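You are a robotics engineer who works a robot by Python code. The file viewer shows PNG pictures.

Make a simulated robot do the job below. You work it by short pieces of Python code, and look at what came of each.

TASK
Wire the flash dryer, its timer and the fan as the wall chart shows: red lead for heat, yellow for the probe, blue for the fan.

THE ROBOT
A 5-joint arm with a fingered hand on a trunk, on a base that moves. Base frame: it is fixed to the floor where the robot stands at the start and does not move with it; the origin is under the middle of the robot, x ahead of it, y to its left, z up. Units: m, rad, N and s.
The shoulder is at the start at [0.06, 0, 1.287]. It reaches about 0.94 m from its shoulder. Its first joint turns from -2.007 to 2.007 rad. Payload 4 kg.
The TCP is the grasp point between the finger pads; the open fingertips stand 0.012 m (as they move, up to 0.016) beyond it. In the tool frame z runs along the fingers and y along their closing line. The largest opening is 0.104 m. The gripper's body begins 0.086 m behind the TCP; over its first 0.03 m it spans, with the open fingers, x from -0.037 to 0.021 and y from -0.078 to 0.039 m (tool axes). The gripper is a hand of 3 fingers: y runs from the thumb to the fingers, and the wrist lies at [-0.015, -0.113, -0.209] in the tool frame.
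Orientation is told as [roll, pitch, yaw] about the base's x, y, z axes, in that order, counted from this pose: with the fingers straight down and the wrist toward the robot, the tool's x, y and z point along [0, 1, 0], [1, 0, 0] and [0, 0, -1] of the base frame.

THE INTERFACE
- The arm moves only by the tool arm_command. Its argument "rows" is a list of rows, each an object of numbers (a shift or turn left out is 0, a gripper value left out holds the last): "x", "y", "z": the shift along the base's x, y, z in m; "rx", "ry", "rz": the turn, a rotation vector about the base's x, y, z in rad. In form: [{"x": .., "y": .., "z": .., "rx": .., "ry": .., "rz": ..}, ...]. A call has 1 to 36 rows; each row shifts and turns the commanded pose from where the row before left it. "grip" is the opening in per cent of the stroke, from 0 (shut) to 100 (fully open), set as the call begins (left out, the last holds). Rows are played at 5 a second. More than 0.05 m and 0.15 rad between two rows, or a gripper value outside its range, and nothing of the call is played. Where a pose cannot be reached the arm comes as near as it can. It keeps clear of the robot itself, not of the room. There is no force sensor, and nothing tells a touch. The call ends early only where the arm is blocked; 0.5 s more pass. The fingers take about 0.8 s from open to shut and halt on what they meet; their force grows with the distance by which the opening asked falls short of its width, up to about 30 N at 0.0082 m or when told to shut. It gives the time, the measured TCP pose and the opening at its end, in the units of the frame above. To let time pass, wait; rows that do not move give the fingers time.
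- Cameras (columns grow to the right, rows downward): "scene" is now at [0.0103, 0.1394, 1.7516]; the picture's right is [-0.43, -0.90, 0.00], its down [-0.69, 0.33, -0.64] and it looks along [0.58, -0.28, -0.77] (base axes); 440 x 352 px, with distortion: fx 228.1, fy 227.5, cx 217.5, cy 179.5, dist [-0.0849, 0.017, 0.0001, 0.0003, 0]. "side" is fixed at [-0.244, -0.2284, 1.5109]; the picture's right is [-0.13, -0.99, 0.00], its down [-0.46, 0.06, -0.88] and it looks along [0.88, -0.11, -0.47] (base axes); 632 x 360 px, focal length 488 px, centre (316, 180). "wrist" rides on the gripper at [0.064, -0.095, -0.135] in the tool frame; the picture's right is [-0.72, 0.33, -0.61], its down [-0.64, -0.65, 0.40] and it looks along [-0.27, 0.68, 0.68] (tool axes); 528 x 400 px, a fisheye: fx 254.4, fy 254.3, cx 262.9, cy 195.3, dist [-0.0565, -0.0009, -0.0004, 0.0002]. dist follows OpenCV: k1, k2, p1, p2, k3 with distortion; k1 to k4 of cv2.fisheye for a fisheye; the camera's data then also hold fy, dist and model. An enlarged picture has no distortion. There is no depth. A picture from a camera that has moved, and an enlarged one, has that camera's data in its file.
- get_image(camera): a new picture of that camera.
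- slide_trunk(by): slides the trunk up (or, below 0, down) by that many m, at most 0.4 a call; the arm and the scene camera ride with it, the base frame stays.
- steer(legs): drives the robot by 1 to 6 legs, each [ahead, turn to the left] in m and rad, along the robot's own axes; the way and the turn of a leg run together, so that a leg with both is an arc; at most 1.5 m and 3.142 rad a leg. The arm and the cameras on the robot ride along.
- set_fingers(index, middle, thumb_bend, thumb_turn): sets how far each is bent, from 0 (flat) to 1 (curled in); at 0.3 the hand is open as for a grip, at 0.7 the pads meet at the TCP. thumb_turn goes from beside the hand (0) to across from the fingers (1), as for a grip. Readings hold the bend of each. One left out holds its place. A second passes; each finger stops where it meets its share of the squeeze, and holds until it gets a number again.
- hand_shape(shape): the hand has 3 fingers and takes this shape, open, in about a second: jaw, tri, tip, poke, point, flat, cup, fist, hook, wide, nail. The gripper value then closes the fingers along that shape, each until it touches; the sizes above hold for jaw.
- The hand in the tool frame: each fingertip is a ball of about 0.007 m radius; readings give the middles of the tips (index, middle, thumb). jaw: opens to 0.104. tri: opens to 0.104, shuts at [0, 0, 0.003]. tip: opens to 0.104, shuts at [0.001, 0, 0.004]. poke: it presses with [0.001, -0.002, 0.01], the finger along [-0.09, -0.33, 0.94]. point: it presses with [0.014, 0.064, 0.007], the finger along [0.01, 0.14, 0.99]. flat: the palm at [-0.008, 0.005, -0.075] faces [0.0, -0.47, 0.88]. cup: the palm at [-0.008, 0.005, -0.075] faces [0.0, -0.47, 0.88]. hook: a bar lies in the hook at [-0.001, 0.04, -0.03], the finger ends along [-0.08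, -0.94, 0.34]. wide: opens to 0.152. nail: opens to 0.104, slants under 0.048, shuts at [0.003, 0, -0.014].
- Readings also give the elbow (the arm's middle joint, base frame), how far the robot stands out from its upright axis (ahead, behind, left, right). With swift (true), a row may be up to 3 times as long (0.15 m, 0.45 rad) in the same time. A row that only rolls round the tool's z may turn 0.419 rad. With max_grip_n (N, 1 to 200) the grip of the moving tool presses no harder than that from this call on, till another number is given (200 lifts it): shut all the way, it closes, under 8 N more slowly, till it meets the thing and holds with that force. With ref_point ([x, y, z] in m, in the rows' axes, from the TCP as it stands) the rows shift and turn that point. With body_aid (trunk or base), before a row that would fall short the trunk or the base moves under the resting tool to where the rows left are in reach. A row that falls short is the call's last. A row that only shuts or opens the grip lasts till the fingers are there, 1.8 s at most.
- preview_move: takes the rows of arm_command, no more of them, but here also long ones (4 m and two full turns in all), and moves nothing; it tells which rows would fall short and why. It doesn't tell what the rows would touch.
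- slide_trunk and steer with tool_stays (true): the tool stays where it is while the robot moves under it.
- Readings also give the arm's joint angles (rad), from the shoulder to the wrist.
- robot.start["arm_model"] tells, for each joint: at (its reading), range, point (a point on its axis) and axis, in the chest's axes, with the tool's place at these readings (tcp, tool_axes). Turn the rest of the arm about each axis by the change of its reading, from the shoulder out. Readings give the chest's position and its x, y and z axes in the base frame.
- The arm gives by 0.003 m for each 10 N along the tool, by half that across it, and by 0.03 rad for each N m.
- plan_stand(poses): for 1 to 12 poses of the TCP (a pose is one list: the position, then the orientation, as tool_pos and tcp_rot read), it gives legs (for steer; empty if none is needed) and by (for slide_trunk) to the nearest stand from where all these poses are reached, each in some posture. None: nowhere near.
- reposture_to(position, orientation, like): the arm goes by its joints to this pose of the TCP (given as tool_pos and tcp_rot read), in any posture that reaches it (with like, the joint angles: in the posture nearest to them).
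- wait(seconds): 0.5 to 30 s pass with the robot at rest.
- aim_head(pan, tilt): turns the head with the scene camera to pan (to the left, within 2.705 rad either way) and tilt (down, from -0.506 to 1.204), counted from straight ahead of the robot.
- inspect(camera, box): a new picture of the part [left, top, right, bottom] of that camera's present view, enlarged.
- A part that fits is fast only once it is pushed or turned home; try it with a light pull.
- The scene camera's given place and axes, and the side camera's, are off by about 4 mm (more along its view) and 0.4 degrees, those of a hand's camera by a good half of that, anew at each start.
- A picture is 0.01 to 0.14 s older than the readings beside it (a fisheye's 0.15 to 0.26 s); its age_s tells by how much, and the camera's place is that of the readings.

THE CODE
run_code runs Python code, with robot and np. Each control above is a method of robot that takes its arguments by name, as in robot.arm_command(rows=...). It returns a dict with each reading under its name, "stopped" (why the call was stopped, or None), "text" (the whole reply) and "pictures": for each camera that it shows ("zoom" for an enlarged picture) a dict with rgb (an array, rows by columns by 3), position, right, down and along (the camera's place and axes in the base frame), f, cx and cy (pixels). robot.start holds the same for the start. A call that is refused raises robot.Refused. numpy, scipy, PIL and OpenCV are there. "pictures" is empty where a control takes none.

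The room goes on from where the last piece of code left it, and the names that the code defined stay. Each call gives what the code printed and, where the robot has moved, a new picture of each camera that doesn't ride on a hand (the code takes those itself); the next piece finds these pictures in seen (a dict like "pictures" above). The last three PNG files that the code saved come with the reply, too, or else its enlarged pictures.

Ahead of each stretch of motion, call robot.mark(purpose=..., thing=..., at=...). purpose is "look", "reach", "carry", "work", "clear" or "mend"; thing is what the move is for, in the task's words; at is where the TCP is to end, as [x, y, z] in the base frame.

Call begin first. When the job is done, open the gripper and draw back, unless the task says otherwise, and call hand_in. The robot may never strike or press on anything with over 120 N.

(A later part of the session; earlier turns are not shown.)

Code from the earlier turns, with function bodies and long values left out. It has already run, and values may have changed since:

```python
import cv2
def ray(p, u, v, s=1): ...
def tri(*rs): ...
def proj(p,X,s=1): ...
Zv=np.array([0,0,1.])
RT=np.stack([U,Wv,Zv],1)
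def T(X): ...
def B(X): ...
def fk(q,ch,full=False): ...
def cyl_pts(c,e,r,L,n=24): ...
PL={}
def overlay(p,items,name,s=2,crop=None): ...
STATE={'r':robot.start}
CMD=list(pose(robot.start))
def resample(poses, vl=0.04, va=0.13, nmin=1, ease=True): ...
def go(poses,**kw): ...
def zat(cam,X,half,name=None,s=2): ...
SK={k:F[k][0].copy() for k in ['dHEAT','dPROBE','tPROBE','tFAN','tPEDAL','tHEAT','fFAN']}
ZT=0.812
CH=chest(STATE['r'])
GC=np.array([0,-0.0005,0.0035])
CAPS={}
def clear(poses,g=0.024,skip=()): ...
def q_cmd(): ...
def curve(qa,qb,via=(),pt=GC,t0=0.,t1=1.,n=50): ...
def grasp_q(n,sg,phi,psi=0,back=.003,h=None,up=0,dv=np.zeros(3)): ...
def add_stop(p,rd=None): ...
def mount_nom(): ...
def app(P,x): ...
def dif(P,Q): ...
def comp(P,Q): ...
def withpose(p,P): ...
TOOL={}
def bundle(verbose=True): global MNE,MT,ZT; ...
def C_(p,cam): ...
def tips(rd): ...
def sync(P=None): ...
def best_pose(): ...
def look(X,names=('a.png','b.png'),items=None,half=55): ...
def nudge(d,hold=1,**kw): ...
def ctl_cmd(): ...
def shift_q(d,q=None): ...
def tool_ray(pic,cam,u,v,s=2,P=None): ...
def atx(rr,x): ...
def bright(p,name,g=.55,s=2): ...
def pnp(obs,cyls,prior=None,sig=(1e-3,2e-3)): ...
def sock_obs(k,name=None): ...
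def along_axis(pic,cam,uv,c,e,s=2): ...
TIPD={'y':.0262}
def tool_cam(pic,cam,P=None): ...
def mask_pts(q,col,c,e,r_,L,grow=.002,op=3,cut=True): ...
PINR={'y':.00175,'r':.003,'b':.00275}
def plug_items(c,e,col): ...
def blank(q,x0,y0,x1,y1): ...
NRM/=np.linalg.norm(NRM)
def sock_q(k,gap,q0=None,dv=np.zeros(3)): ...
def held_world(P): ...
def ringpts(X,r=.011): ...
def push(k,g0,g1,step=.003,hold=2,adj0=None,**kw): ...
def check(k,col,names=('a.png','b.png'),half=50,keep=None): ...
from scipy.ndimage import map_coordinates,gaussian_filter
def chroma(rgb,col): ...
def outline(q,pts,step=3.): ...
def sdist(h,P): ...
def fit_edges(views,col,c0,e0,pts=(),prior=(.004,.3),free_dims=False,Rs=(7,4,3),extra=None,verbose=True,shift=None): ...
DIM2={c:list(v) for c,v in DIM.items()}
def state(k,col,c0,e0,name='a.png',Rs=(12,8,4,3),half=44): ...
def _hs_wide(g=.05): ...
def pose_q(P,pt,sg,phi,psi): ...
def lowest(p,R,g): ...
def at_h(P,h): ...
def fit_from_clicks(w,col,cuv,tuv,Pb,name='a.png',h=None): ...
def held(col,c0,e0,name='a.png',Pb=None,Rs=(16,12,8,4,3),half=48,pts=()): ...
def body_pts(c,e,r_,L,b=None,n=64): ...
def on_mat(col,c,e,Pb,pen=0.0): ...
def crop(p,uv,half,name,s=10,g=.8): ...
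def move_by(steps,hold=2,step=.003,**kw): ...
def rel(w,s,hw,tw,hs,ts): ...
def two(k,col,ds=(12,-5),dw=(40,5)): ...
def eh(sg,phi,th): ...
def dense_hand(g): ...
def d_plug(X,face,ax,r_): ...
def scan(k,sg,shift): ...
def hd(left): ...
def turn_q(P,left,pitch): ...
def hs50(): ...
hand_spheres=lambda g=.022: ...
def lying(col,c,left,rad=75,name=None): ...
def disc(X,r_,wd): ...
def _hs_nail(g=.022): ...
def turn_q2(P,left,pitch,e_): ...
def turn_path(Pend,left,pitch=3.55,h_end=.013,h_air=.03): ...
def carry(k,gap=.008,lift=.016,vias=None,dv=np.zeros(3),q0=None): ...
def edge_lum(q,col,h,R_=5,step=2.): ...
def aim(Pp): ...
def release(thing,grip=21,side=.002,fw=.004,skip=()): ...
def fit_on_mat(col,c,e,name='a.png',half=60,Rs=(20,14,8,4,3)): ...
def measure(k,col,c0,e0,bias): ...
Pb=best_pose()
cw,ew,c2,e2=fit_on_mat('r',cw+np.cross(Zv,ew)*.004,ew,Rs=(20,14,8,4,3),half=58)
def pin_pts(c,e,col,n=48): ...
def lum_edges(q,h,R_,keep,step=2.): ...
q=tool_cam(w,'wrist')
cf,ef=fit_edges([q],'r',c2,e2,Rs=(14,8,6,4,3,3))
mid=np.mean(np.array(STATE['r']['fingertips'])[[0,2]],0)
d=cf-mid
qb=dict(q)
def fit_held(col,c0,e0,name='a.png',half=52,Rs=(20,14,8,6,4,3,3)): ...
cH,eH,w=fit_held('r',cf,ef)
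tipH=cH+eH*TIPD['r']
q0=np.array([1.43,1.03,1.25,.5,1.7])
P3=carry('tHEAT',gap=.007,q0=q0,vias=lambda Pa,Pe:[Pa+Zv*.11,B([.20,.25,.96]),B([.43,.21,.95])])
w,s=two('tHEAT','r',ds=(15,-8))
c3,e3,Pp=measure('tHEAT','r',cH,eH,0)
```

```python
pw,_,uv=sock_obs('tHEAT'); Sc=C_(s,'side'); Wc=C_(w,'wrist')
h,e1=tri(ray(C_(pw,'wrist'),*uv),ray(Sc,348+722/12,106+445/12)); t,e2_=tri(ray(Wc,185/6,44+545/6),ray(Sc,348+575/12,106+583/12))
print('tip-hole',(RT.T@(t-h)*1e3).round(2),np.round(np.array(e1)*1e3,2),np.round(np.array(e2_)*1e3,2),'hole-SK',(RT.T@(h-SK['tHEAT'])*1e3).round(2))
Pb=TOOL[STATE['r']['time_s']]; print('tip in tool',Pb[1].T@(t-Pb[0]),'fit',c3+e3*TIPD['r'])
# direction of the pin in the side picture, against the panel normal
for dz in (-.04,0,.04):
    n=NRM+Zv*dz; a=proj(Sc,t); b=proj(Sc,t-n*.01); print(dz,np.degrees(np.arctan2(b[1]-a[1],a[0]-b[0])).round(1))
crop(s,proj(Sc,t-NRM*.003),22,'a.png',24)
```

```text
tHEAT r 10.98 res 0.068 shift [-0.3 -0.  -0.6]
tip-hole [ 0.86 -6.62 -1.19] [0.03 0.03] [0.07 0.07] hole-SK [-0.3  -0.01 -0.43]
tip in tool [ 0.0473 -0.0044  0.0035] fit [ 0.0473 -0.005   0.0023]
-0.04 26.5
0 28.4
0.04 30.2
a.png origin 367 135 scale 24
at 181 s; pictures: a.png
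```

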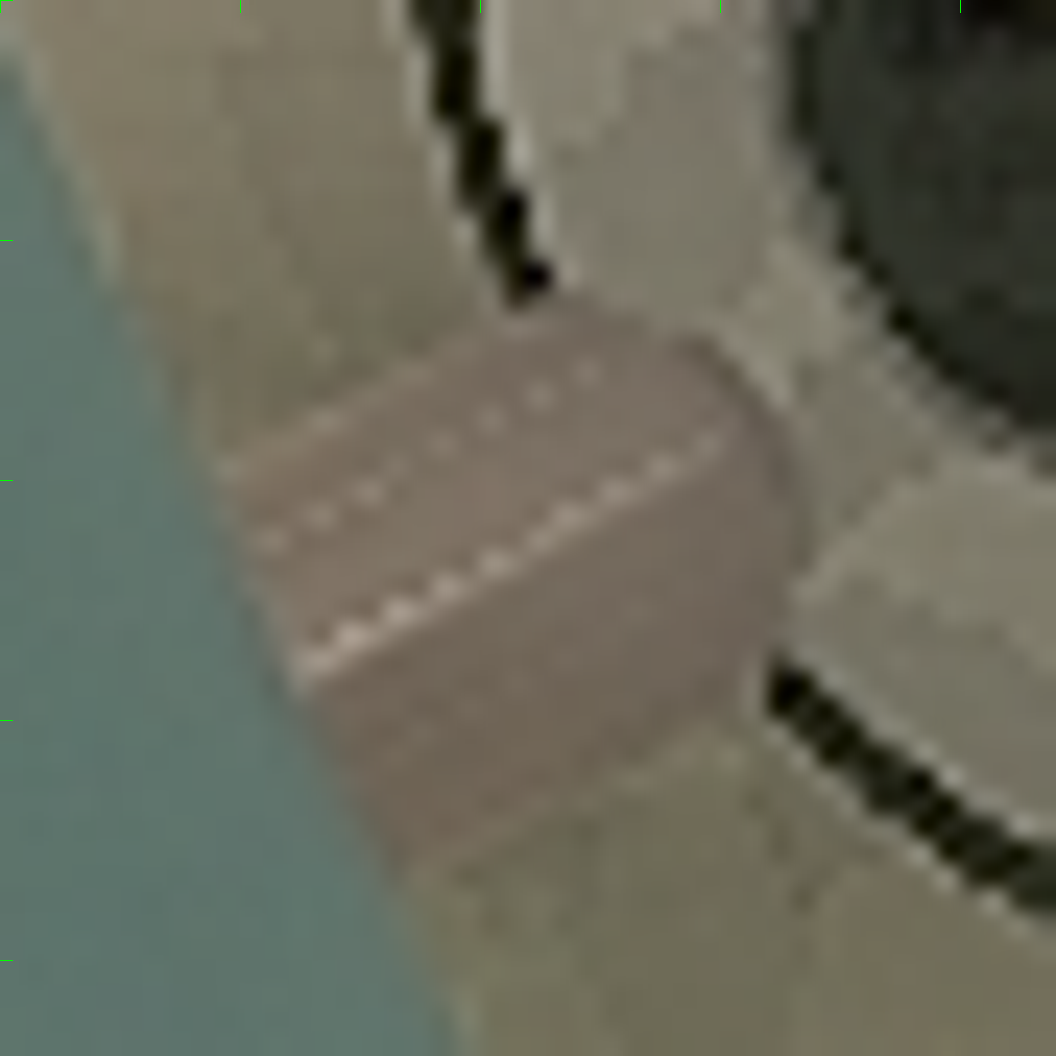

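```python
eH=e3*.7+eH*.3; eH/=np.linalg.norm(eH); tipH=Pb[1].T@(t-Pb[0]); cH=tipH-eH*TIPD['r']
p,R=CMD; ADJ=RT.T@((p+R@tipH)-(SK['tHEAT']+(t-h))); print(ADJ*1e3); ADJ[1]=0
q=q_cmd(); P=[]
for g in (.005,.003,.0015,0,-.0015,-.003,-.0045):
    q=sock_q('tHEAT',g,q,ADJ); P.append(fk(q,CH))
robot.mark(purpose='work',thing='red lead into timer HEAT',at=list(map(float,fk(sock_q('tHEAT',-.029,q,ADJ),CH)[0])))
r=go(P+[P[-1]]*2)
def two_r(k):
    r=STATE['r']; Pb=best_pose(); TOOL[r['time_s']]=Pb
    s=zat('side',SK[k],53); Sc=C_(s,'side'); crop(s,proj(Sc,SK[k]-NRM*.006),45,'a.png',12)
    w=zat('wrist',SK[k]-NRM*.005,50); add_stop(w); Wc=C_(w,'wrist'); crop(w,proj(Wc,SK[k]-NRM*.005),80,'b.png',6)
    print('arm off',(RT.T@(Pb[0]-CMD[0])*1e3).round(1)); return w,s
w,s=two_r('tHEAT'); c3,e3,Pp=measure('tHEAT','r',cH,eH,.0005)
```

```text
[-0.8478  0.377   0.1212]
{'stopped': None, 'time_s': 182.5, 'gripper_width': 0.009, 'bend': [0.74, 1.0, 0.5, 1.0], 'joint angles': [1.431, 0.984, 0.0, 1.325, 0.0, 0.555, 1.728]}
tips [[0.0041, 0.0109, -0.0128], [-0.0094, -0.002, -0.0596], [0.0039, -0.0137, -0.0154]]
tcp(u,w,z) [0.4251 0.3078 0.8478] off cmd mm [ 0.4104 -2.0892  0.1945] mrad [ 1.0953 -0.1291  0.6625]
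a.png origin 273 148 scale 12
b.png origin 190 153 scale 6
arm off [ 0.5 -1.4 -0. ]
c [ 0.0076 -0.0016 -0.0146] e [ 0.9157 -0.0508  0.3986] phi 23.5 theta -2.9 tip [ 0.0473 -0.0038  0.0027] sd [0.09 0.12 0.13] [0.5 0.4] n [259] med [np.float64(0.16)] shift [-0.  0.] 
tHEAT r 11.11 res 0.079 shift [ 0.4  0.  -4.1]
pnp off cmd [-0.05 -0.69  0.11]
fit: dir [ 0.014 -0.    -0.016] tip-sock [-0.1  3.4  0.1]
kept: dir [-0.001 -0.     0.002] tip-sock [-1.   3.8  0.3]
at 183 s; pictures: scene, side, a.png, b.png, c.png
```

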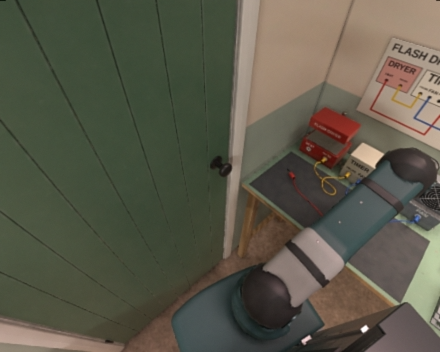

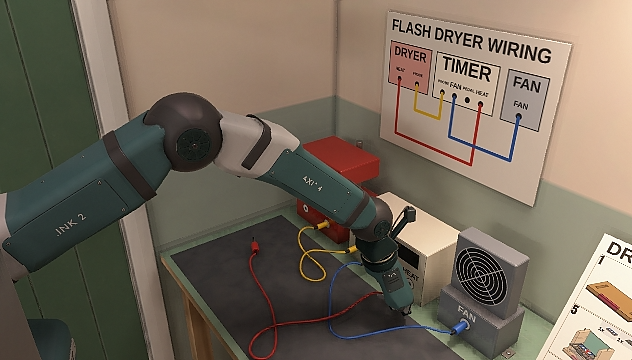

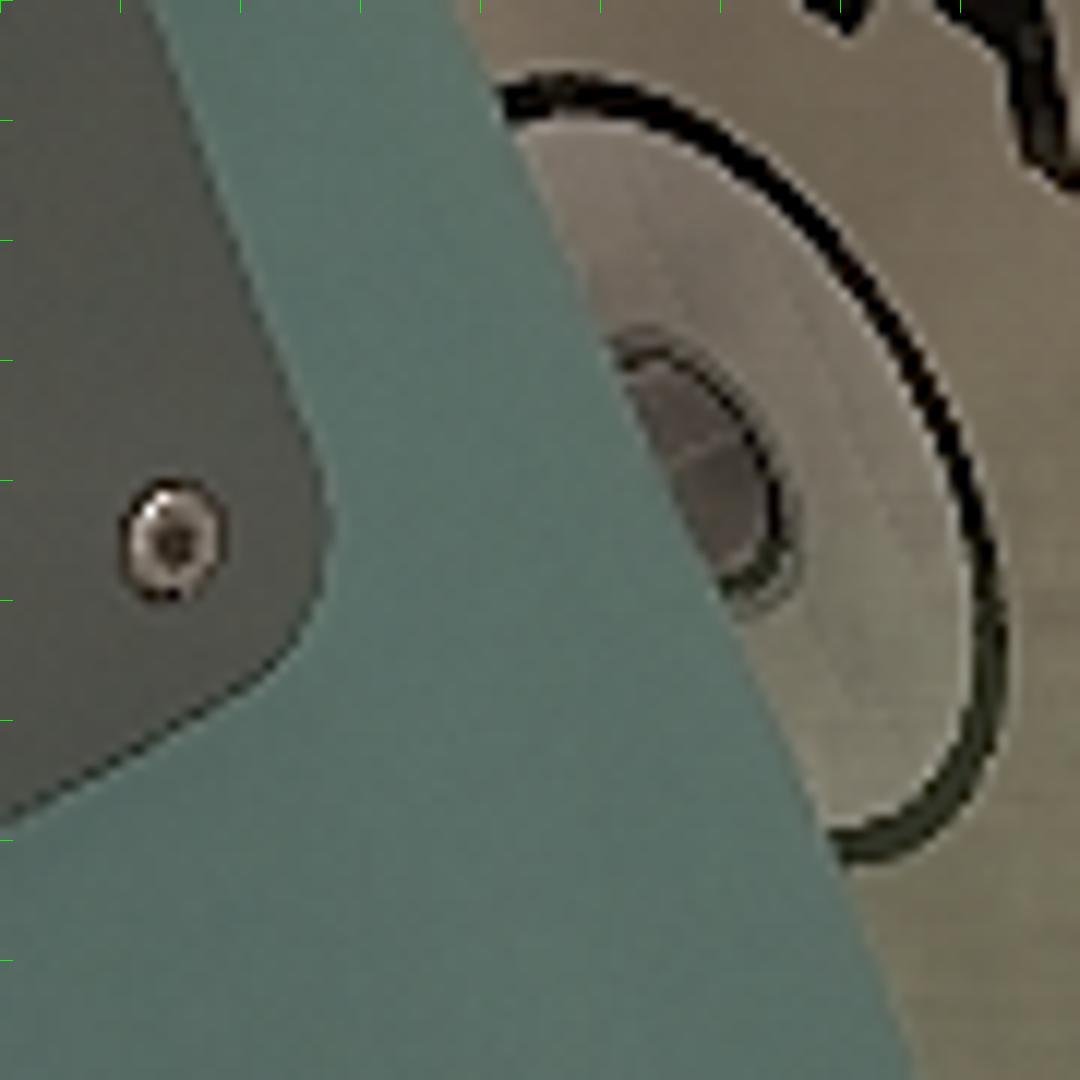

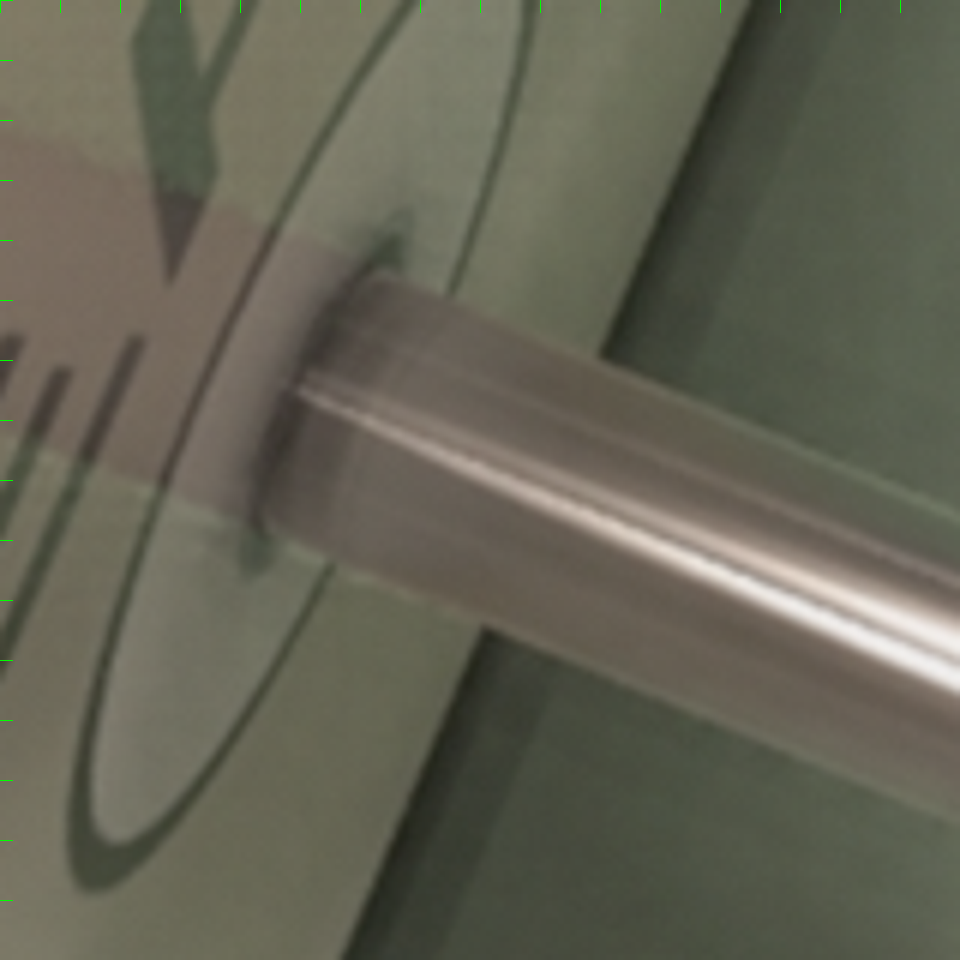

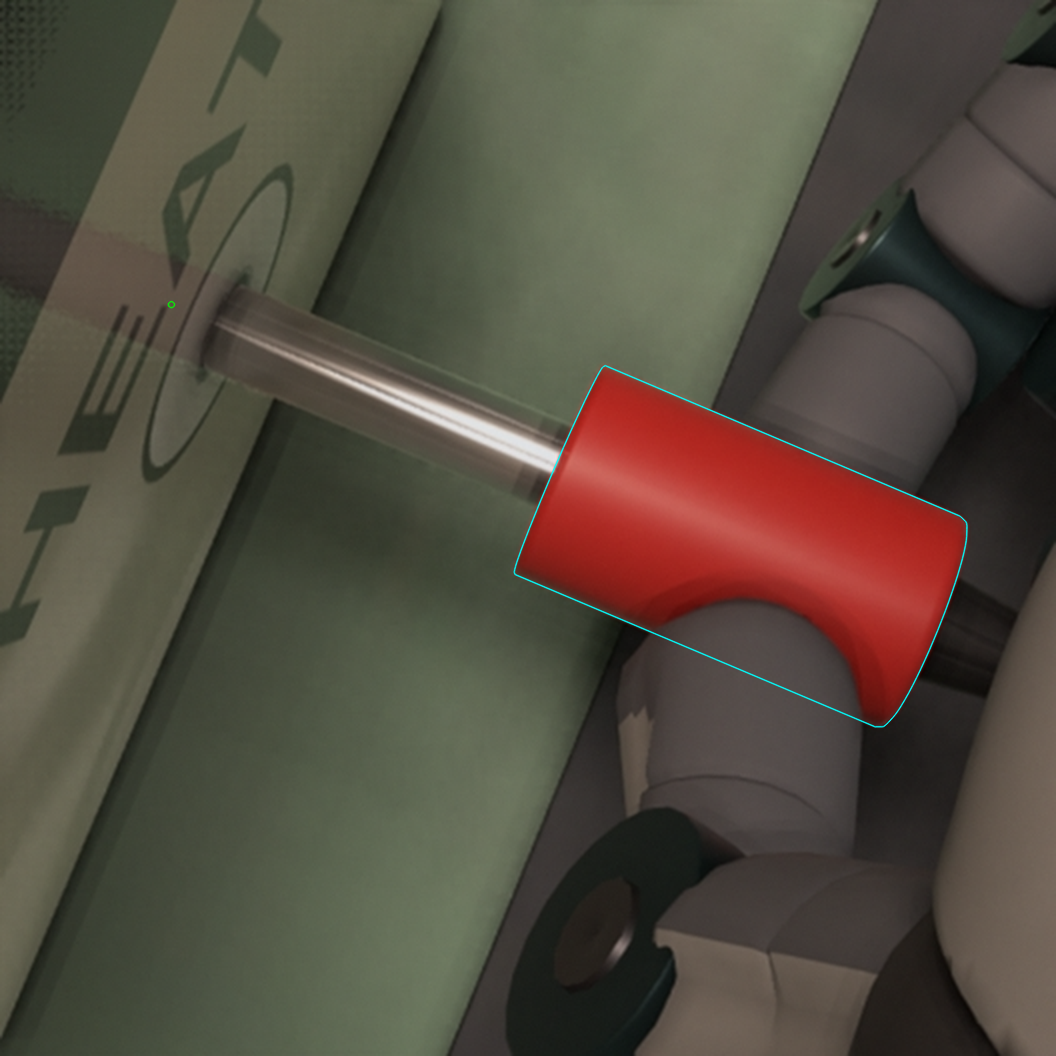

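```python
r=move_by([[0,.014,0]],hold=1,step=.002)
w,s=two_r('tHEAT'); c3,e3,Pp=measure('tHEAT','r',c3,e3,.0005)
import os; os.remove('a.png')
```

```text
{'stopped': None, 'time_s': 184.2, 'gripper_width': 0.0091, 'bend': [0.75, 1.0, 0.5, 1.0], 'joint angles': [1.429, 1.021, 0.0, 1.251, 0.0, 0.593, 1.73]}
tips [[0.0045, 0.0098, -0.0135], [-0.0092, -0.002, -0.0581], [0.0019, -0.0125, -0.0156]]
tcp(u,w,z) [0.4251 0.323  0.8477] off cmd mm [ 0.4248 -0.8773  0.087 ] mrad [ 1.8874 -1.0604  0.0486]
a.png origin 273 148 scale 12
b.png origin 195 154 scale 6
arm off [ 0.7 -1.6 -0. ]
c [ 0.0073 -0.0018 -0.0151] e [ 0.9165 -0.0527  0.3966] phi 23.4 theta -3.0 tip [ 0.047  -0.0041  0.0022] sd [0.09 0.11 0.13] [0.5 0.3] n [257] med [np.float64(0.1)] shift [-0.  0.] 
tHEAT r 10.18 res 0.141 shift [ 1.1 -0.   9.4]
pnp off cmd [ 0.03 -2.57 -0.14]
fit: dir [ 0.015 -0.    -0.013] tip-sock [ 0.  15.1  0.3]
kept: dir [ 0.015 -0.    -0.016] tip-sock [ 0.  15.5 -0.2]
at 184 s; pictures: scene, side, b.png, c.png
```

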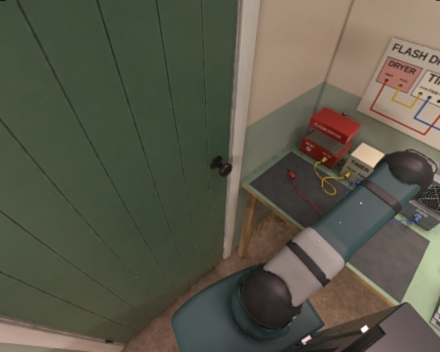

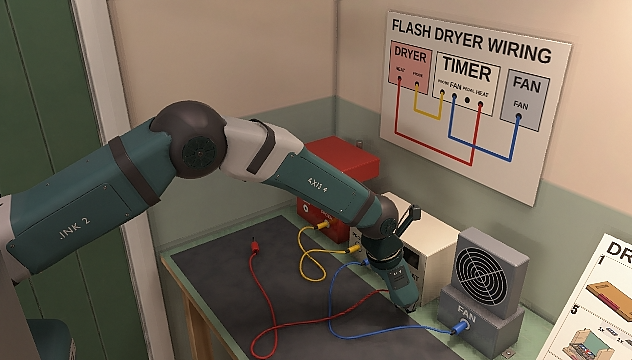

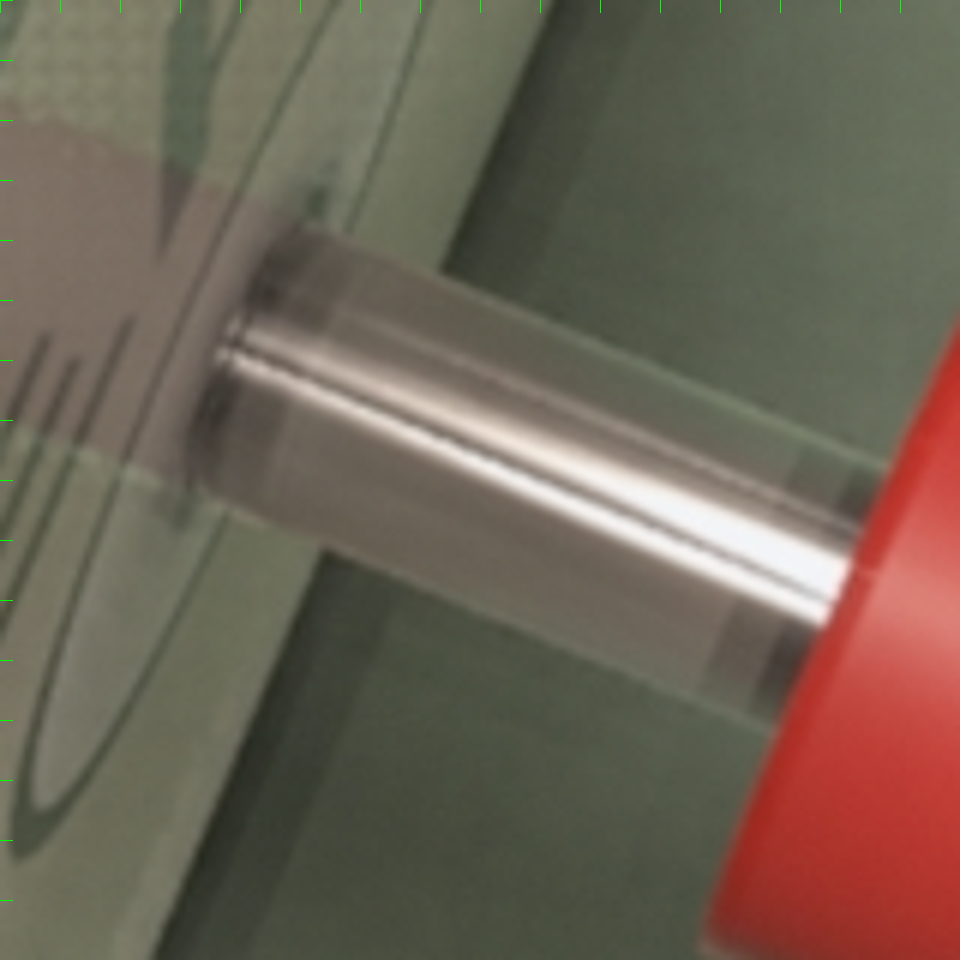

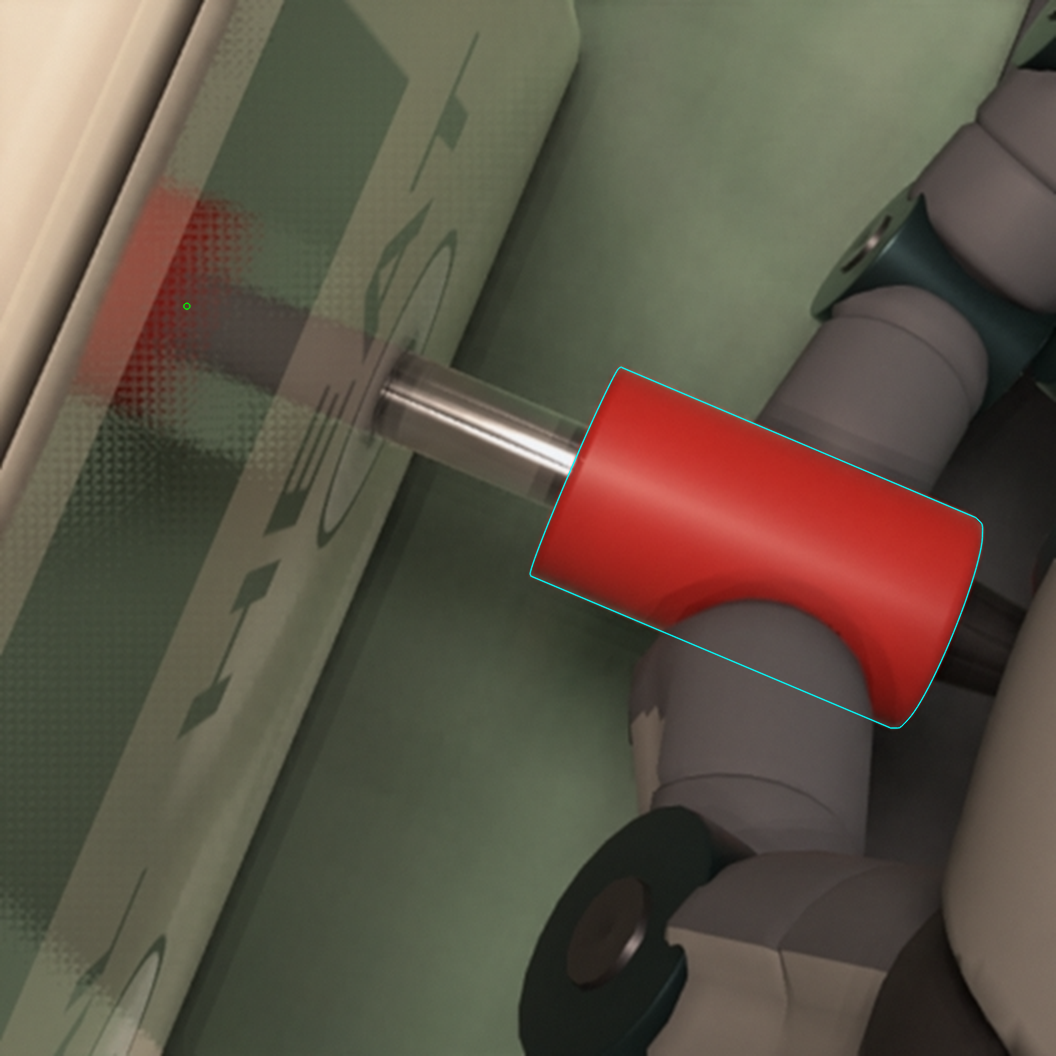

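```python
r=move_by([[0,.010,0],[-.0004,.007,0]],hold=2,step=.002)
w,s=two_r('tHEAT'); os.remove('a.png'); c3,e3=state('tHEAT','r',c3-e3*.001,e3,name='c.png',half=54)
```

```text
{'stopped': None, 'time_s': 186.5, 'gripper_width': 0.0096, 'bend': [0.75, 1.0, 0.5, 1.0], 'joint angles': [1.426, 1.07, 0.0, 1.155, 0.0, 0.641, 1.738]}
tips [[0.0032, 0.0104, -0.0135], [-0.0092, -0.002, -0.0581], [0.0009, -0.0137, -0.0158]]
tcp(u,w,z) [0.4253 0.3365 0.8456] off cmd mm [ 1.0609 -4.372  -2.0231] mrad [-0.1132  1.9627 -4.1102]
a.png origin 273 148 scale 12
b.png origin 189 146 scale 6
arm off [ 1.6 -4.9 -1.6]
c [ 0.0057 -0.0016 -0.0156] e [ 0.9179 -0.0876  0.3869] phi 22.9 theta -5.0 tip [ 0.0455 -0.0054  0.0012] sd [0.12 0.21 0.25] [0.4 0.3] n [257] med [np.float64(0.16)] shift [ 0. -0.] 
arm off [ 1.6 -4.9 -1.6] dir [-0.0026 -0.0001  0.0145] face-sock [ 0.8 -1.4 -0. ] tip-sock [ 0.5 28.1  0.4]
at 187 s; pictures: scene, side, b.png, c.png
```

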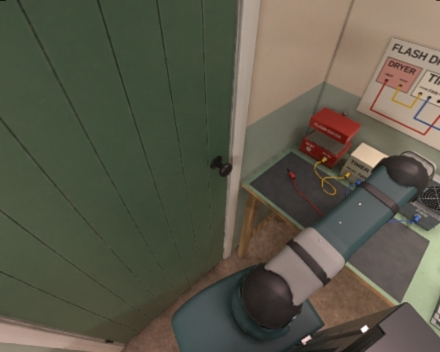

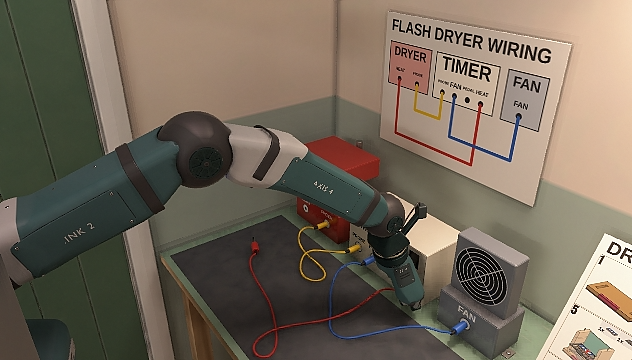

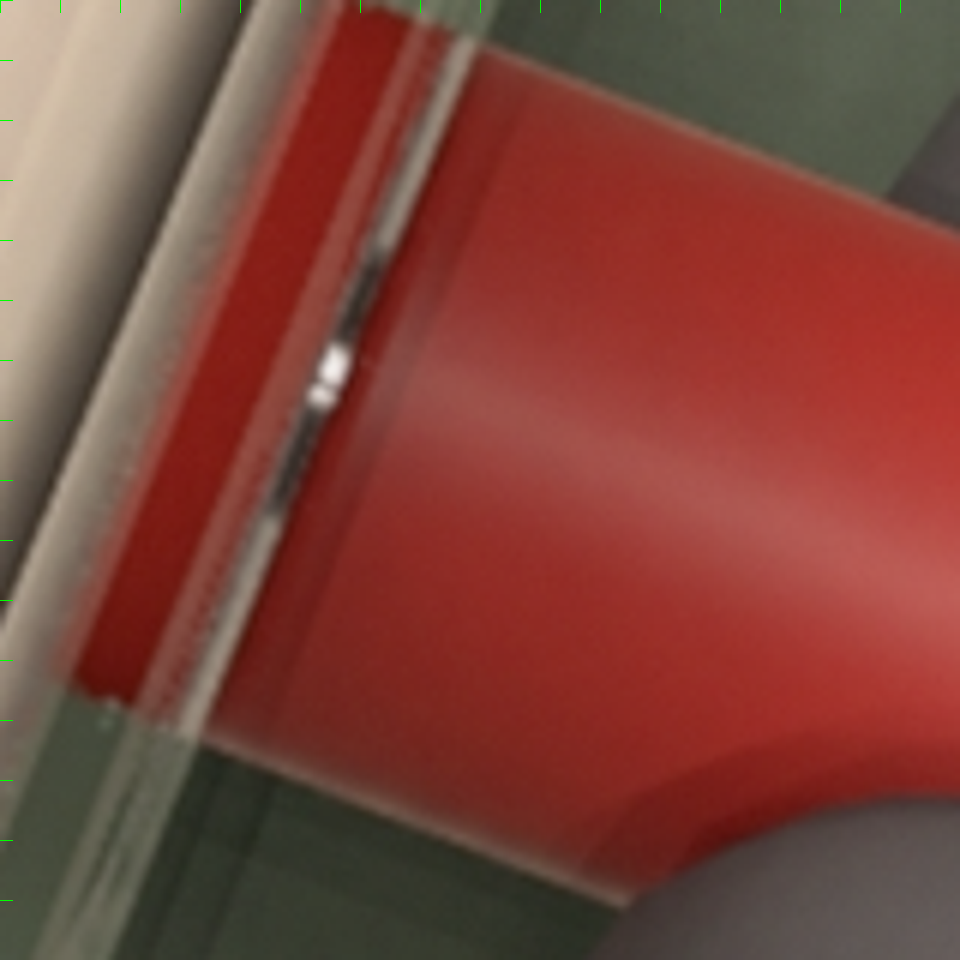

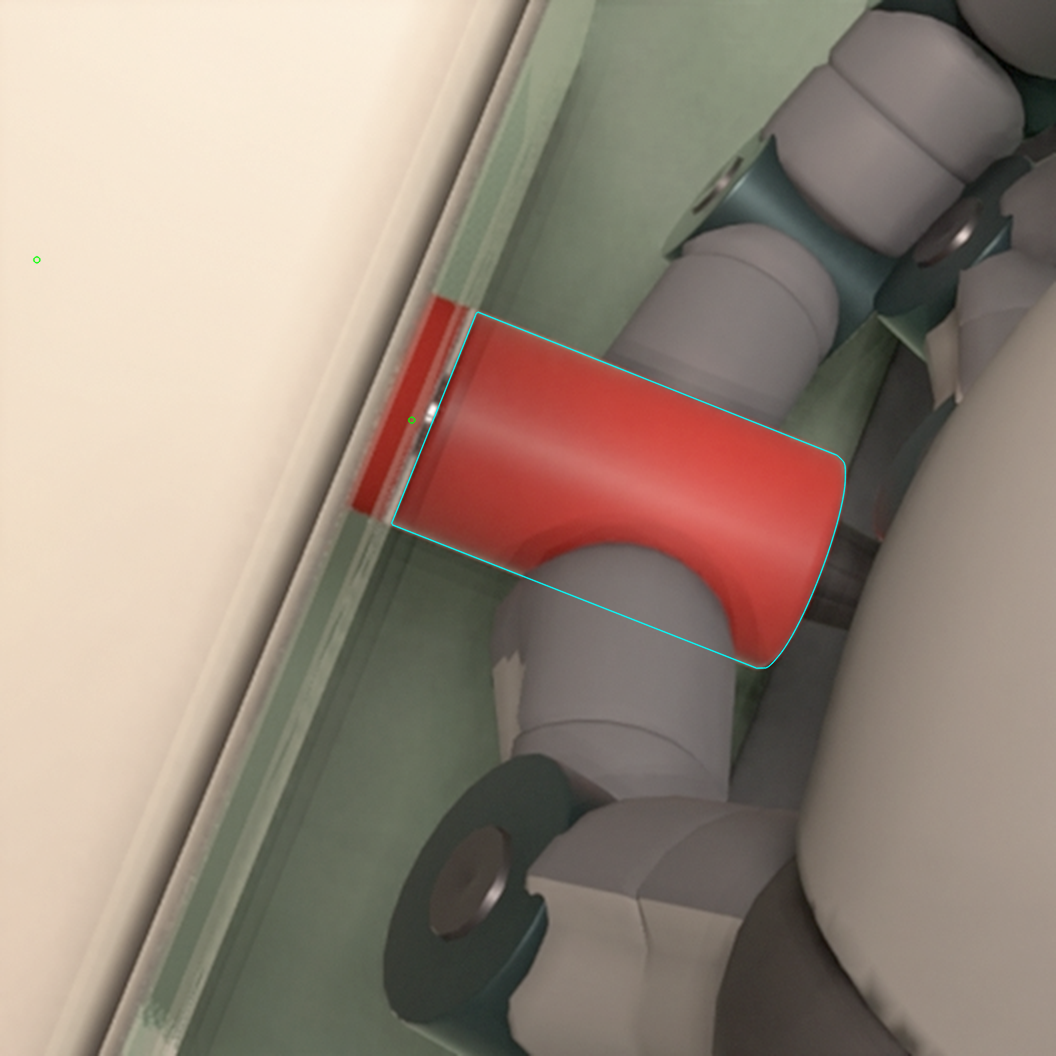

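```python
r=move_by([[-.0002,.0022,0]],hold=2,step=.0012)
w,s=two_r('tHEAT'); os.remove('a.png'); c3,e3=state('tHEAT','r',c3,e3,name='c.png',half=54); os.remove('c.png')
```

```text
{'stopped': None, 'time_s': 187.4, 'gripper_width': 0.0097, 'bend': [0.75, 1.0, 0.5, 1.0], 'joint angles': [1.426, 1.072, 0.0, 1.154, 0.0, 0.641, 1.738]}
tips [[0.0034, 0.0101, -0.0141], [-0.0092, -0.002, -0.0581], [0.0009, -0.0137, -0.0158]]
tcp(u,w,z) [0.4254 0.3366 0.8455] off cmd mm [ 1.311  -6.4839 -2.1249] mrad [-0.1125  1.7543 -4.1101]
a.png origin 273 148 scale 12
b.png origin 190 147 scale 6
arm off [ 1.9 -7.  -1.7]
c [ 0.0059 -0.002  -0.0162] e [ 0.9223 -0.0967  0.3741] phi 22.1 theta -5.6 tip [ 0.0459 -0.0062  0.0001] sd [0.16 0.22 0.25] [0.7 0.5] n [204] med [np.float64(0.1)] shift [0. 0.] 
arm off [ 1.9 -7.  -1.7] dir [-0.0015 -0.0005  0.0309] face-sock [ 0.8 -1.3  0.8] tip-sock [ 0.6 28.1  1.7]
at 187 s; pictures: scene, side, b.png
```

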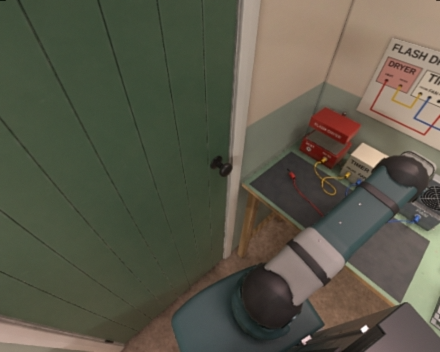

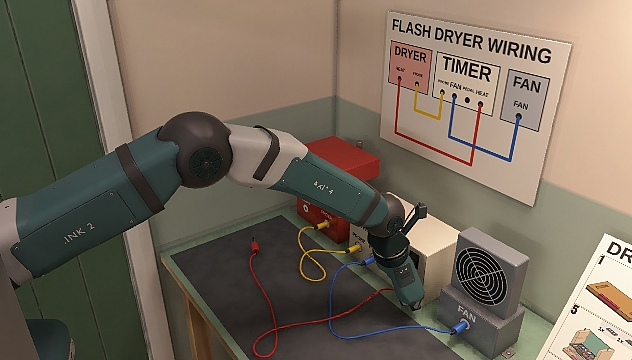

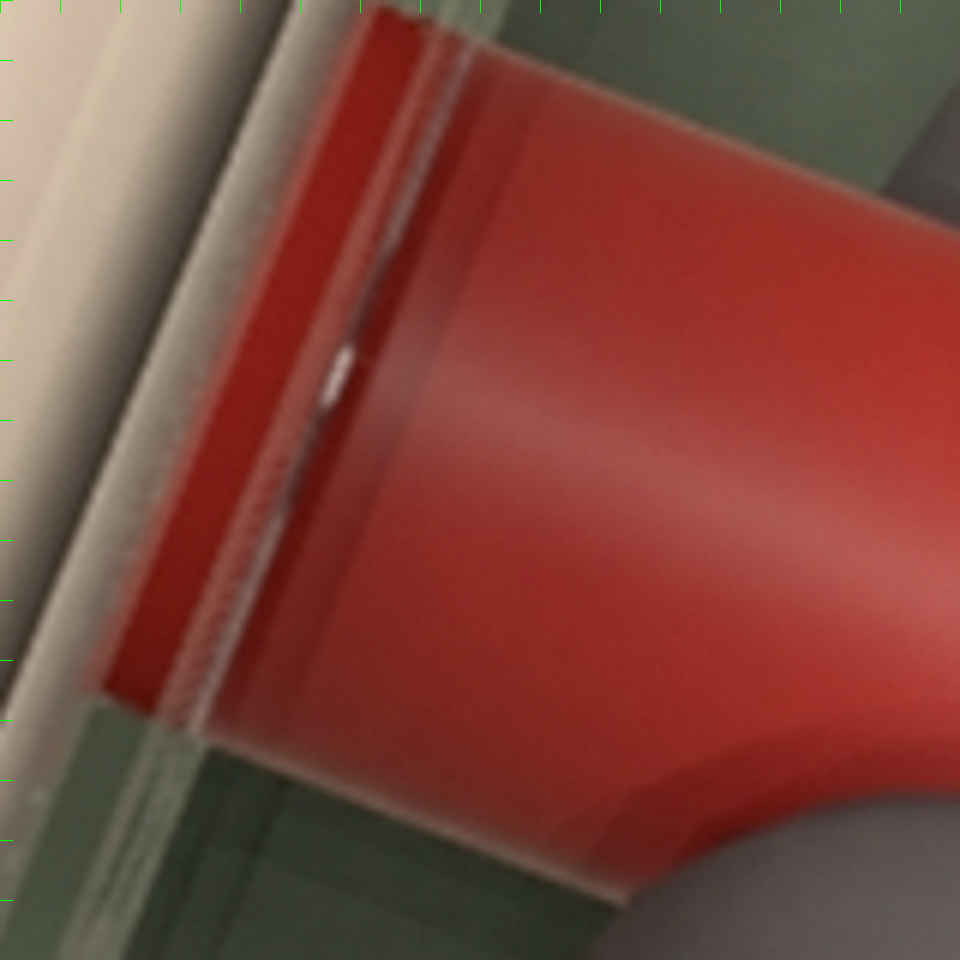

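```python
r=move_by([[.0012,-.0105,-.0005]],hold=2,step=.0027)
w,s=two_r('tHEAT'); os.remove('a.png'); c3,e3=state('tHEAT','r',c3,e3,name='c.png',half=54); os.remove('c.png')
z=zat('side',B([.25,.15,ZT]),110,'a.png')
```

```text
{'stopped': None, 'time_s': 188.7, 'gripper_width': 0.0095, 'bend': [0.75, 1.0, 0.5, 1.0], 'joint angles': [1.426, 1.054, 0.0, 1.185, 0.0, 0.623, 1.731]}
tips [[0.0036, 0.0092, -0.0143], [-0.0092, -0.002, -0.0581], [0.0042, -0.0134, -0.0166]]
tcp(u,w,z) [0.4257 0.3346 0.8457] off cmd mm [ 0.396   2.0386 -1.4153] mrad [ 3.4637 -1.4578  0.8212]
a.png origin 273 148 scale 12
b.png origin 181 150 scale 6
arm off [ 0.3  2.2 -1. ]
c [ 0.008  -0.002  -0.0152] e [ 0.9156 -0.0652  0.3968] phi 23.4 theta -3.7 tip [ 0.0477 -0.0048  0.002 ] sd [0.15 0.22 0.25] [0.6 0.5] n [202] med [np.float64(0.09)] shift [-0. -0.] 
arm off [ 0.3  2.2 -1. ] dir [ 0.0032  0.     -0.0038] face-sock [ 0.6 -0.3  0.4] tip-sock [ 0.5 29.2  0.3]
at 189 s; pictures: scene, side, b.png, a.png
```

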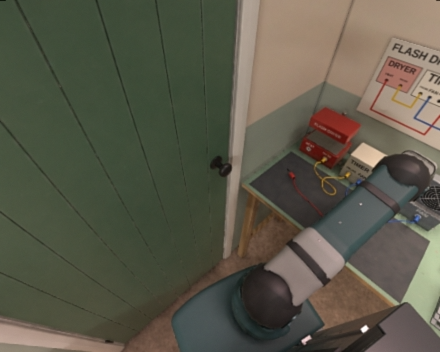

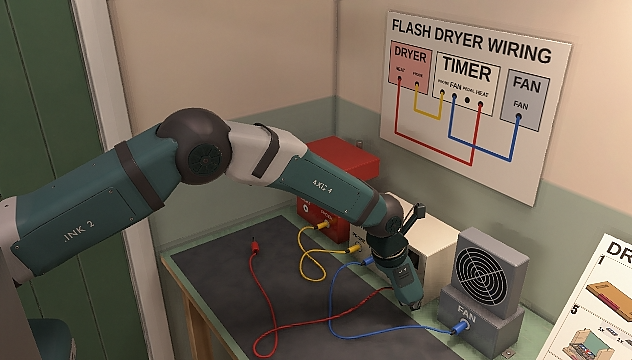

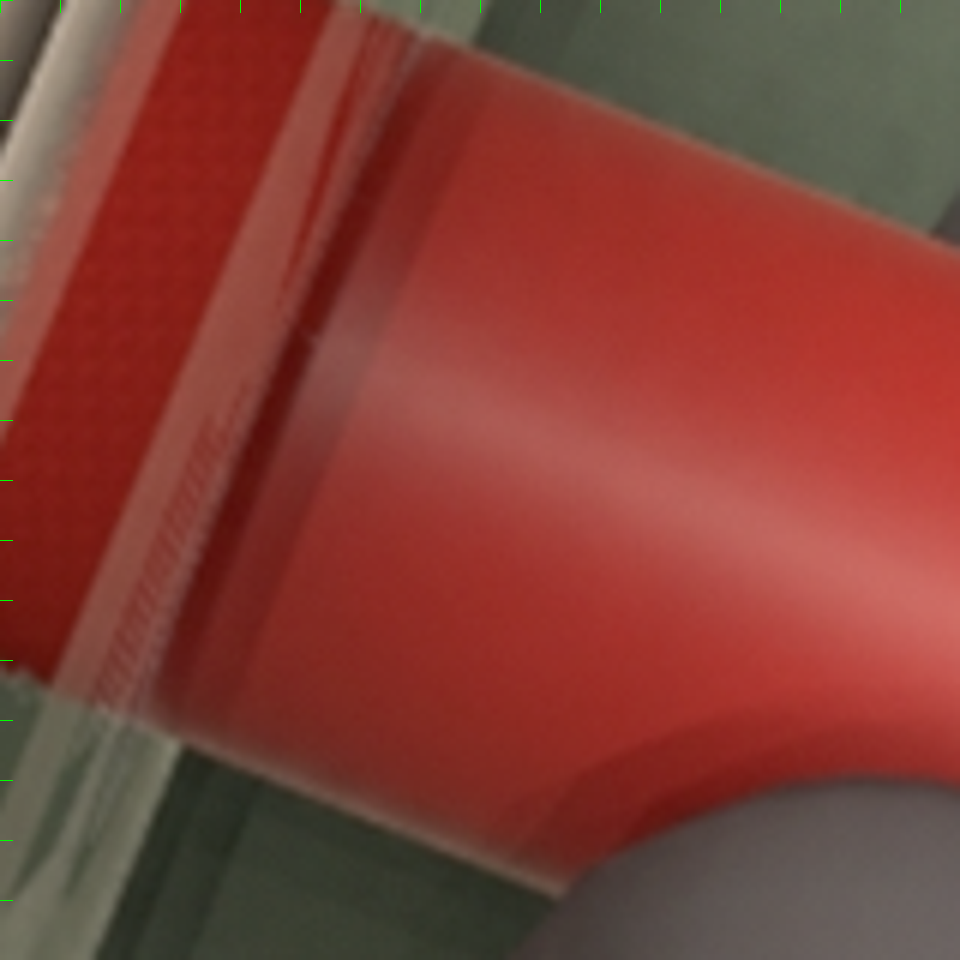

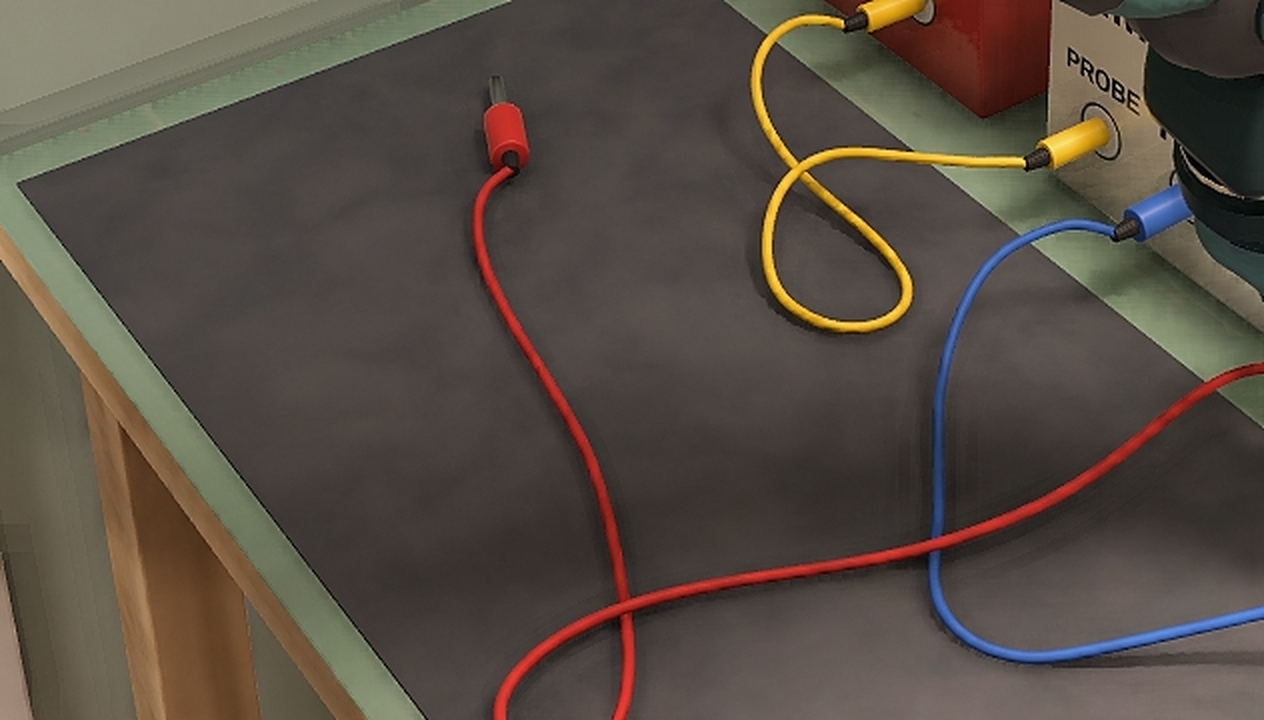

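```python
CAPS['r1']=(SK['tHEAT'],SK['tHEAT']-NRM*.038,.008)
r=release('red lead at timer HEAT',grip=27,side=.0012,fw=.004,skip=('r1',))
w=zat('wrist',SK['tHEAT']-NRM*.015,55,'b.png')
c,e=PL['r2'][:2]; c=c+RT@np.array([-.0007,-.0006,0]); PL['r2']=(c,e)+PL['r2'][2:]; lf=np.cross(Zv,e)
qg,Pg=grasp_q('r2',1,32.5,back=.005,h=.0095,dv=-lf*.001)
qa=shift_q([0,0,.02],qg); q=q_cmd(); p,R=fk(q,CH); Pa=p+R@GC; p,R=fk(qa,CH); Pe=p+R@GC
D=curve(q,qa,via=[Pa+RT@np.array([-.01,-.07,.06]),Pe+RT@np.array([.03,0,.09])]); P1=resample(D,vl=.045); print(len(P1)); clear(D,.028); clear([fk(qg,CH)],.028)
robot.mark(purpose='reach',thing='red lead, plug for dryer HEAT',at=list(map(float,fk(qg,CH)[0])))
r=go(P1+[P1[-1]]*2)
cw,ew,c2,e2=fit_on_mat('r',c,e,half=60)
```

```text
{'stopped': None, 'time_s': 189.3, 'gripper_width': 0.0095, 'bend': [0.75, 1.0, 0.5, 1.0], 'joint angles': [1.428, 1.059, 0.0, 1.175, 0.0, 0.63, 1.73]}
tips [[0.0036, 0.0092, -0.0143], [-0.0092, -0.002, -0.0581], [0.0028, -0.0129, -0.0155]]
tcp(u,w,z) [0.4249 0.3354 0.8477] off cmd mm [-0.7294 -1.1763  0.5838] mrad [ 1.891  -1.4321  2.0482]
clearance mm (row, part): {'timer': (np.float64(7.9), 0, 1), 'fanb': (np.float64(23.1), 0, 4), 'mat': (np.float64(9.4), 0, 2)}
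{'stopped': None, 'time_s': 191.1, 'gripper_width': 0.0289, 'bend': [0.71, 0.93, 0.5, 1.0], 'joint angles': [1.461, 0.944, 0.0, 1.278, 0.0, 0.641, 1.733]}
tips [[0.002, 0.0228, -0.0146], [-0.0088, -0.0044, -0.0485], [0.0022, -0.0221, -0.0149]]
tcp(u,w,z) [0.447  0.3184 0.884 ] off cmd mm [-0.6456 -0.6731 -3.008 ] mrad [ 4.5513  1.2076 -0.444 ]
r2 q [ 0.9   0.88  1.94 -0.51  0.81] err 0.0 theta 9.9
14
clearance mm (row, part): {'timer': (np.float64(24.3), 0, 13), 'mat': (np.float64(23.0), 49, 12), 'r2': (np.float64(13.4), 49, 1)}
clearance mm (row, part): {'mat': (np.float64(3.0), 0, 12), 'r2': (np.float64(1.1), 0, 10)}
{'stopped': None, 'time_s': 194.7, 'gripper_width': 0.0289, 'bend': [0.71, 0.93, 0.5, 1.0], 'joint angles': [0.897, 0.826, 0.0, 1.96, 0.0, -0.48, 0.817]}
tips [[0.002, 0.0228, -0.0146], [-0.0088, -0.0044, -0.0485], [0.0022, -0.0221, -0.0149]]
tcp(u,w,z) [0.0985 0.1769 0.8387] off cmd mm [-1.8987  0.6062  0.287 ] mrad [1.6039 2.4676 0.4067]
c [-0.0068 -0.0008  0.0046] e [0.8304 0.1676 0.5313] phi 32.6 theta 9.7 tip [0.0293 0.0065 0.0277] sd [0.13 0.2  0.27] [0.3 0.2] n [189] med [np.float64(0.19)] shift [ 0. -0.] 
[0.1018 0.1758 0.8306] left of w 67.2 centre ahead of pinch mm 3.1 left of pinch 0.1 pinch height 29.5 ray shift 0.4
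at 195 s; pictures: scene, side, b.png, a.png
```

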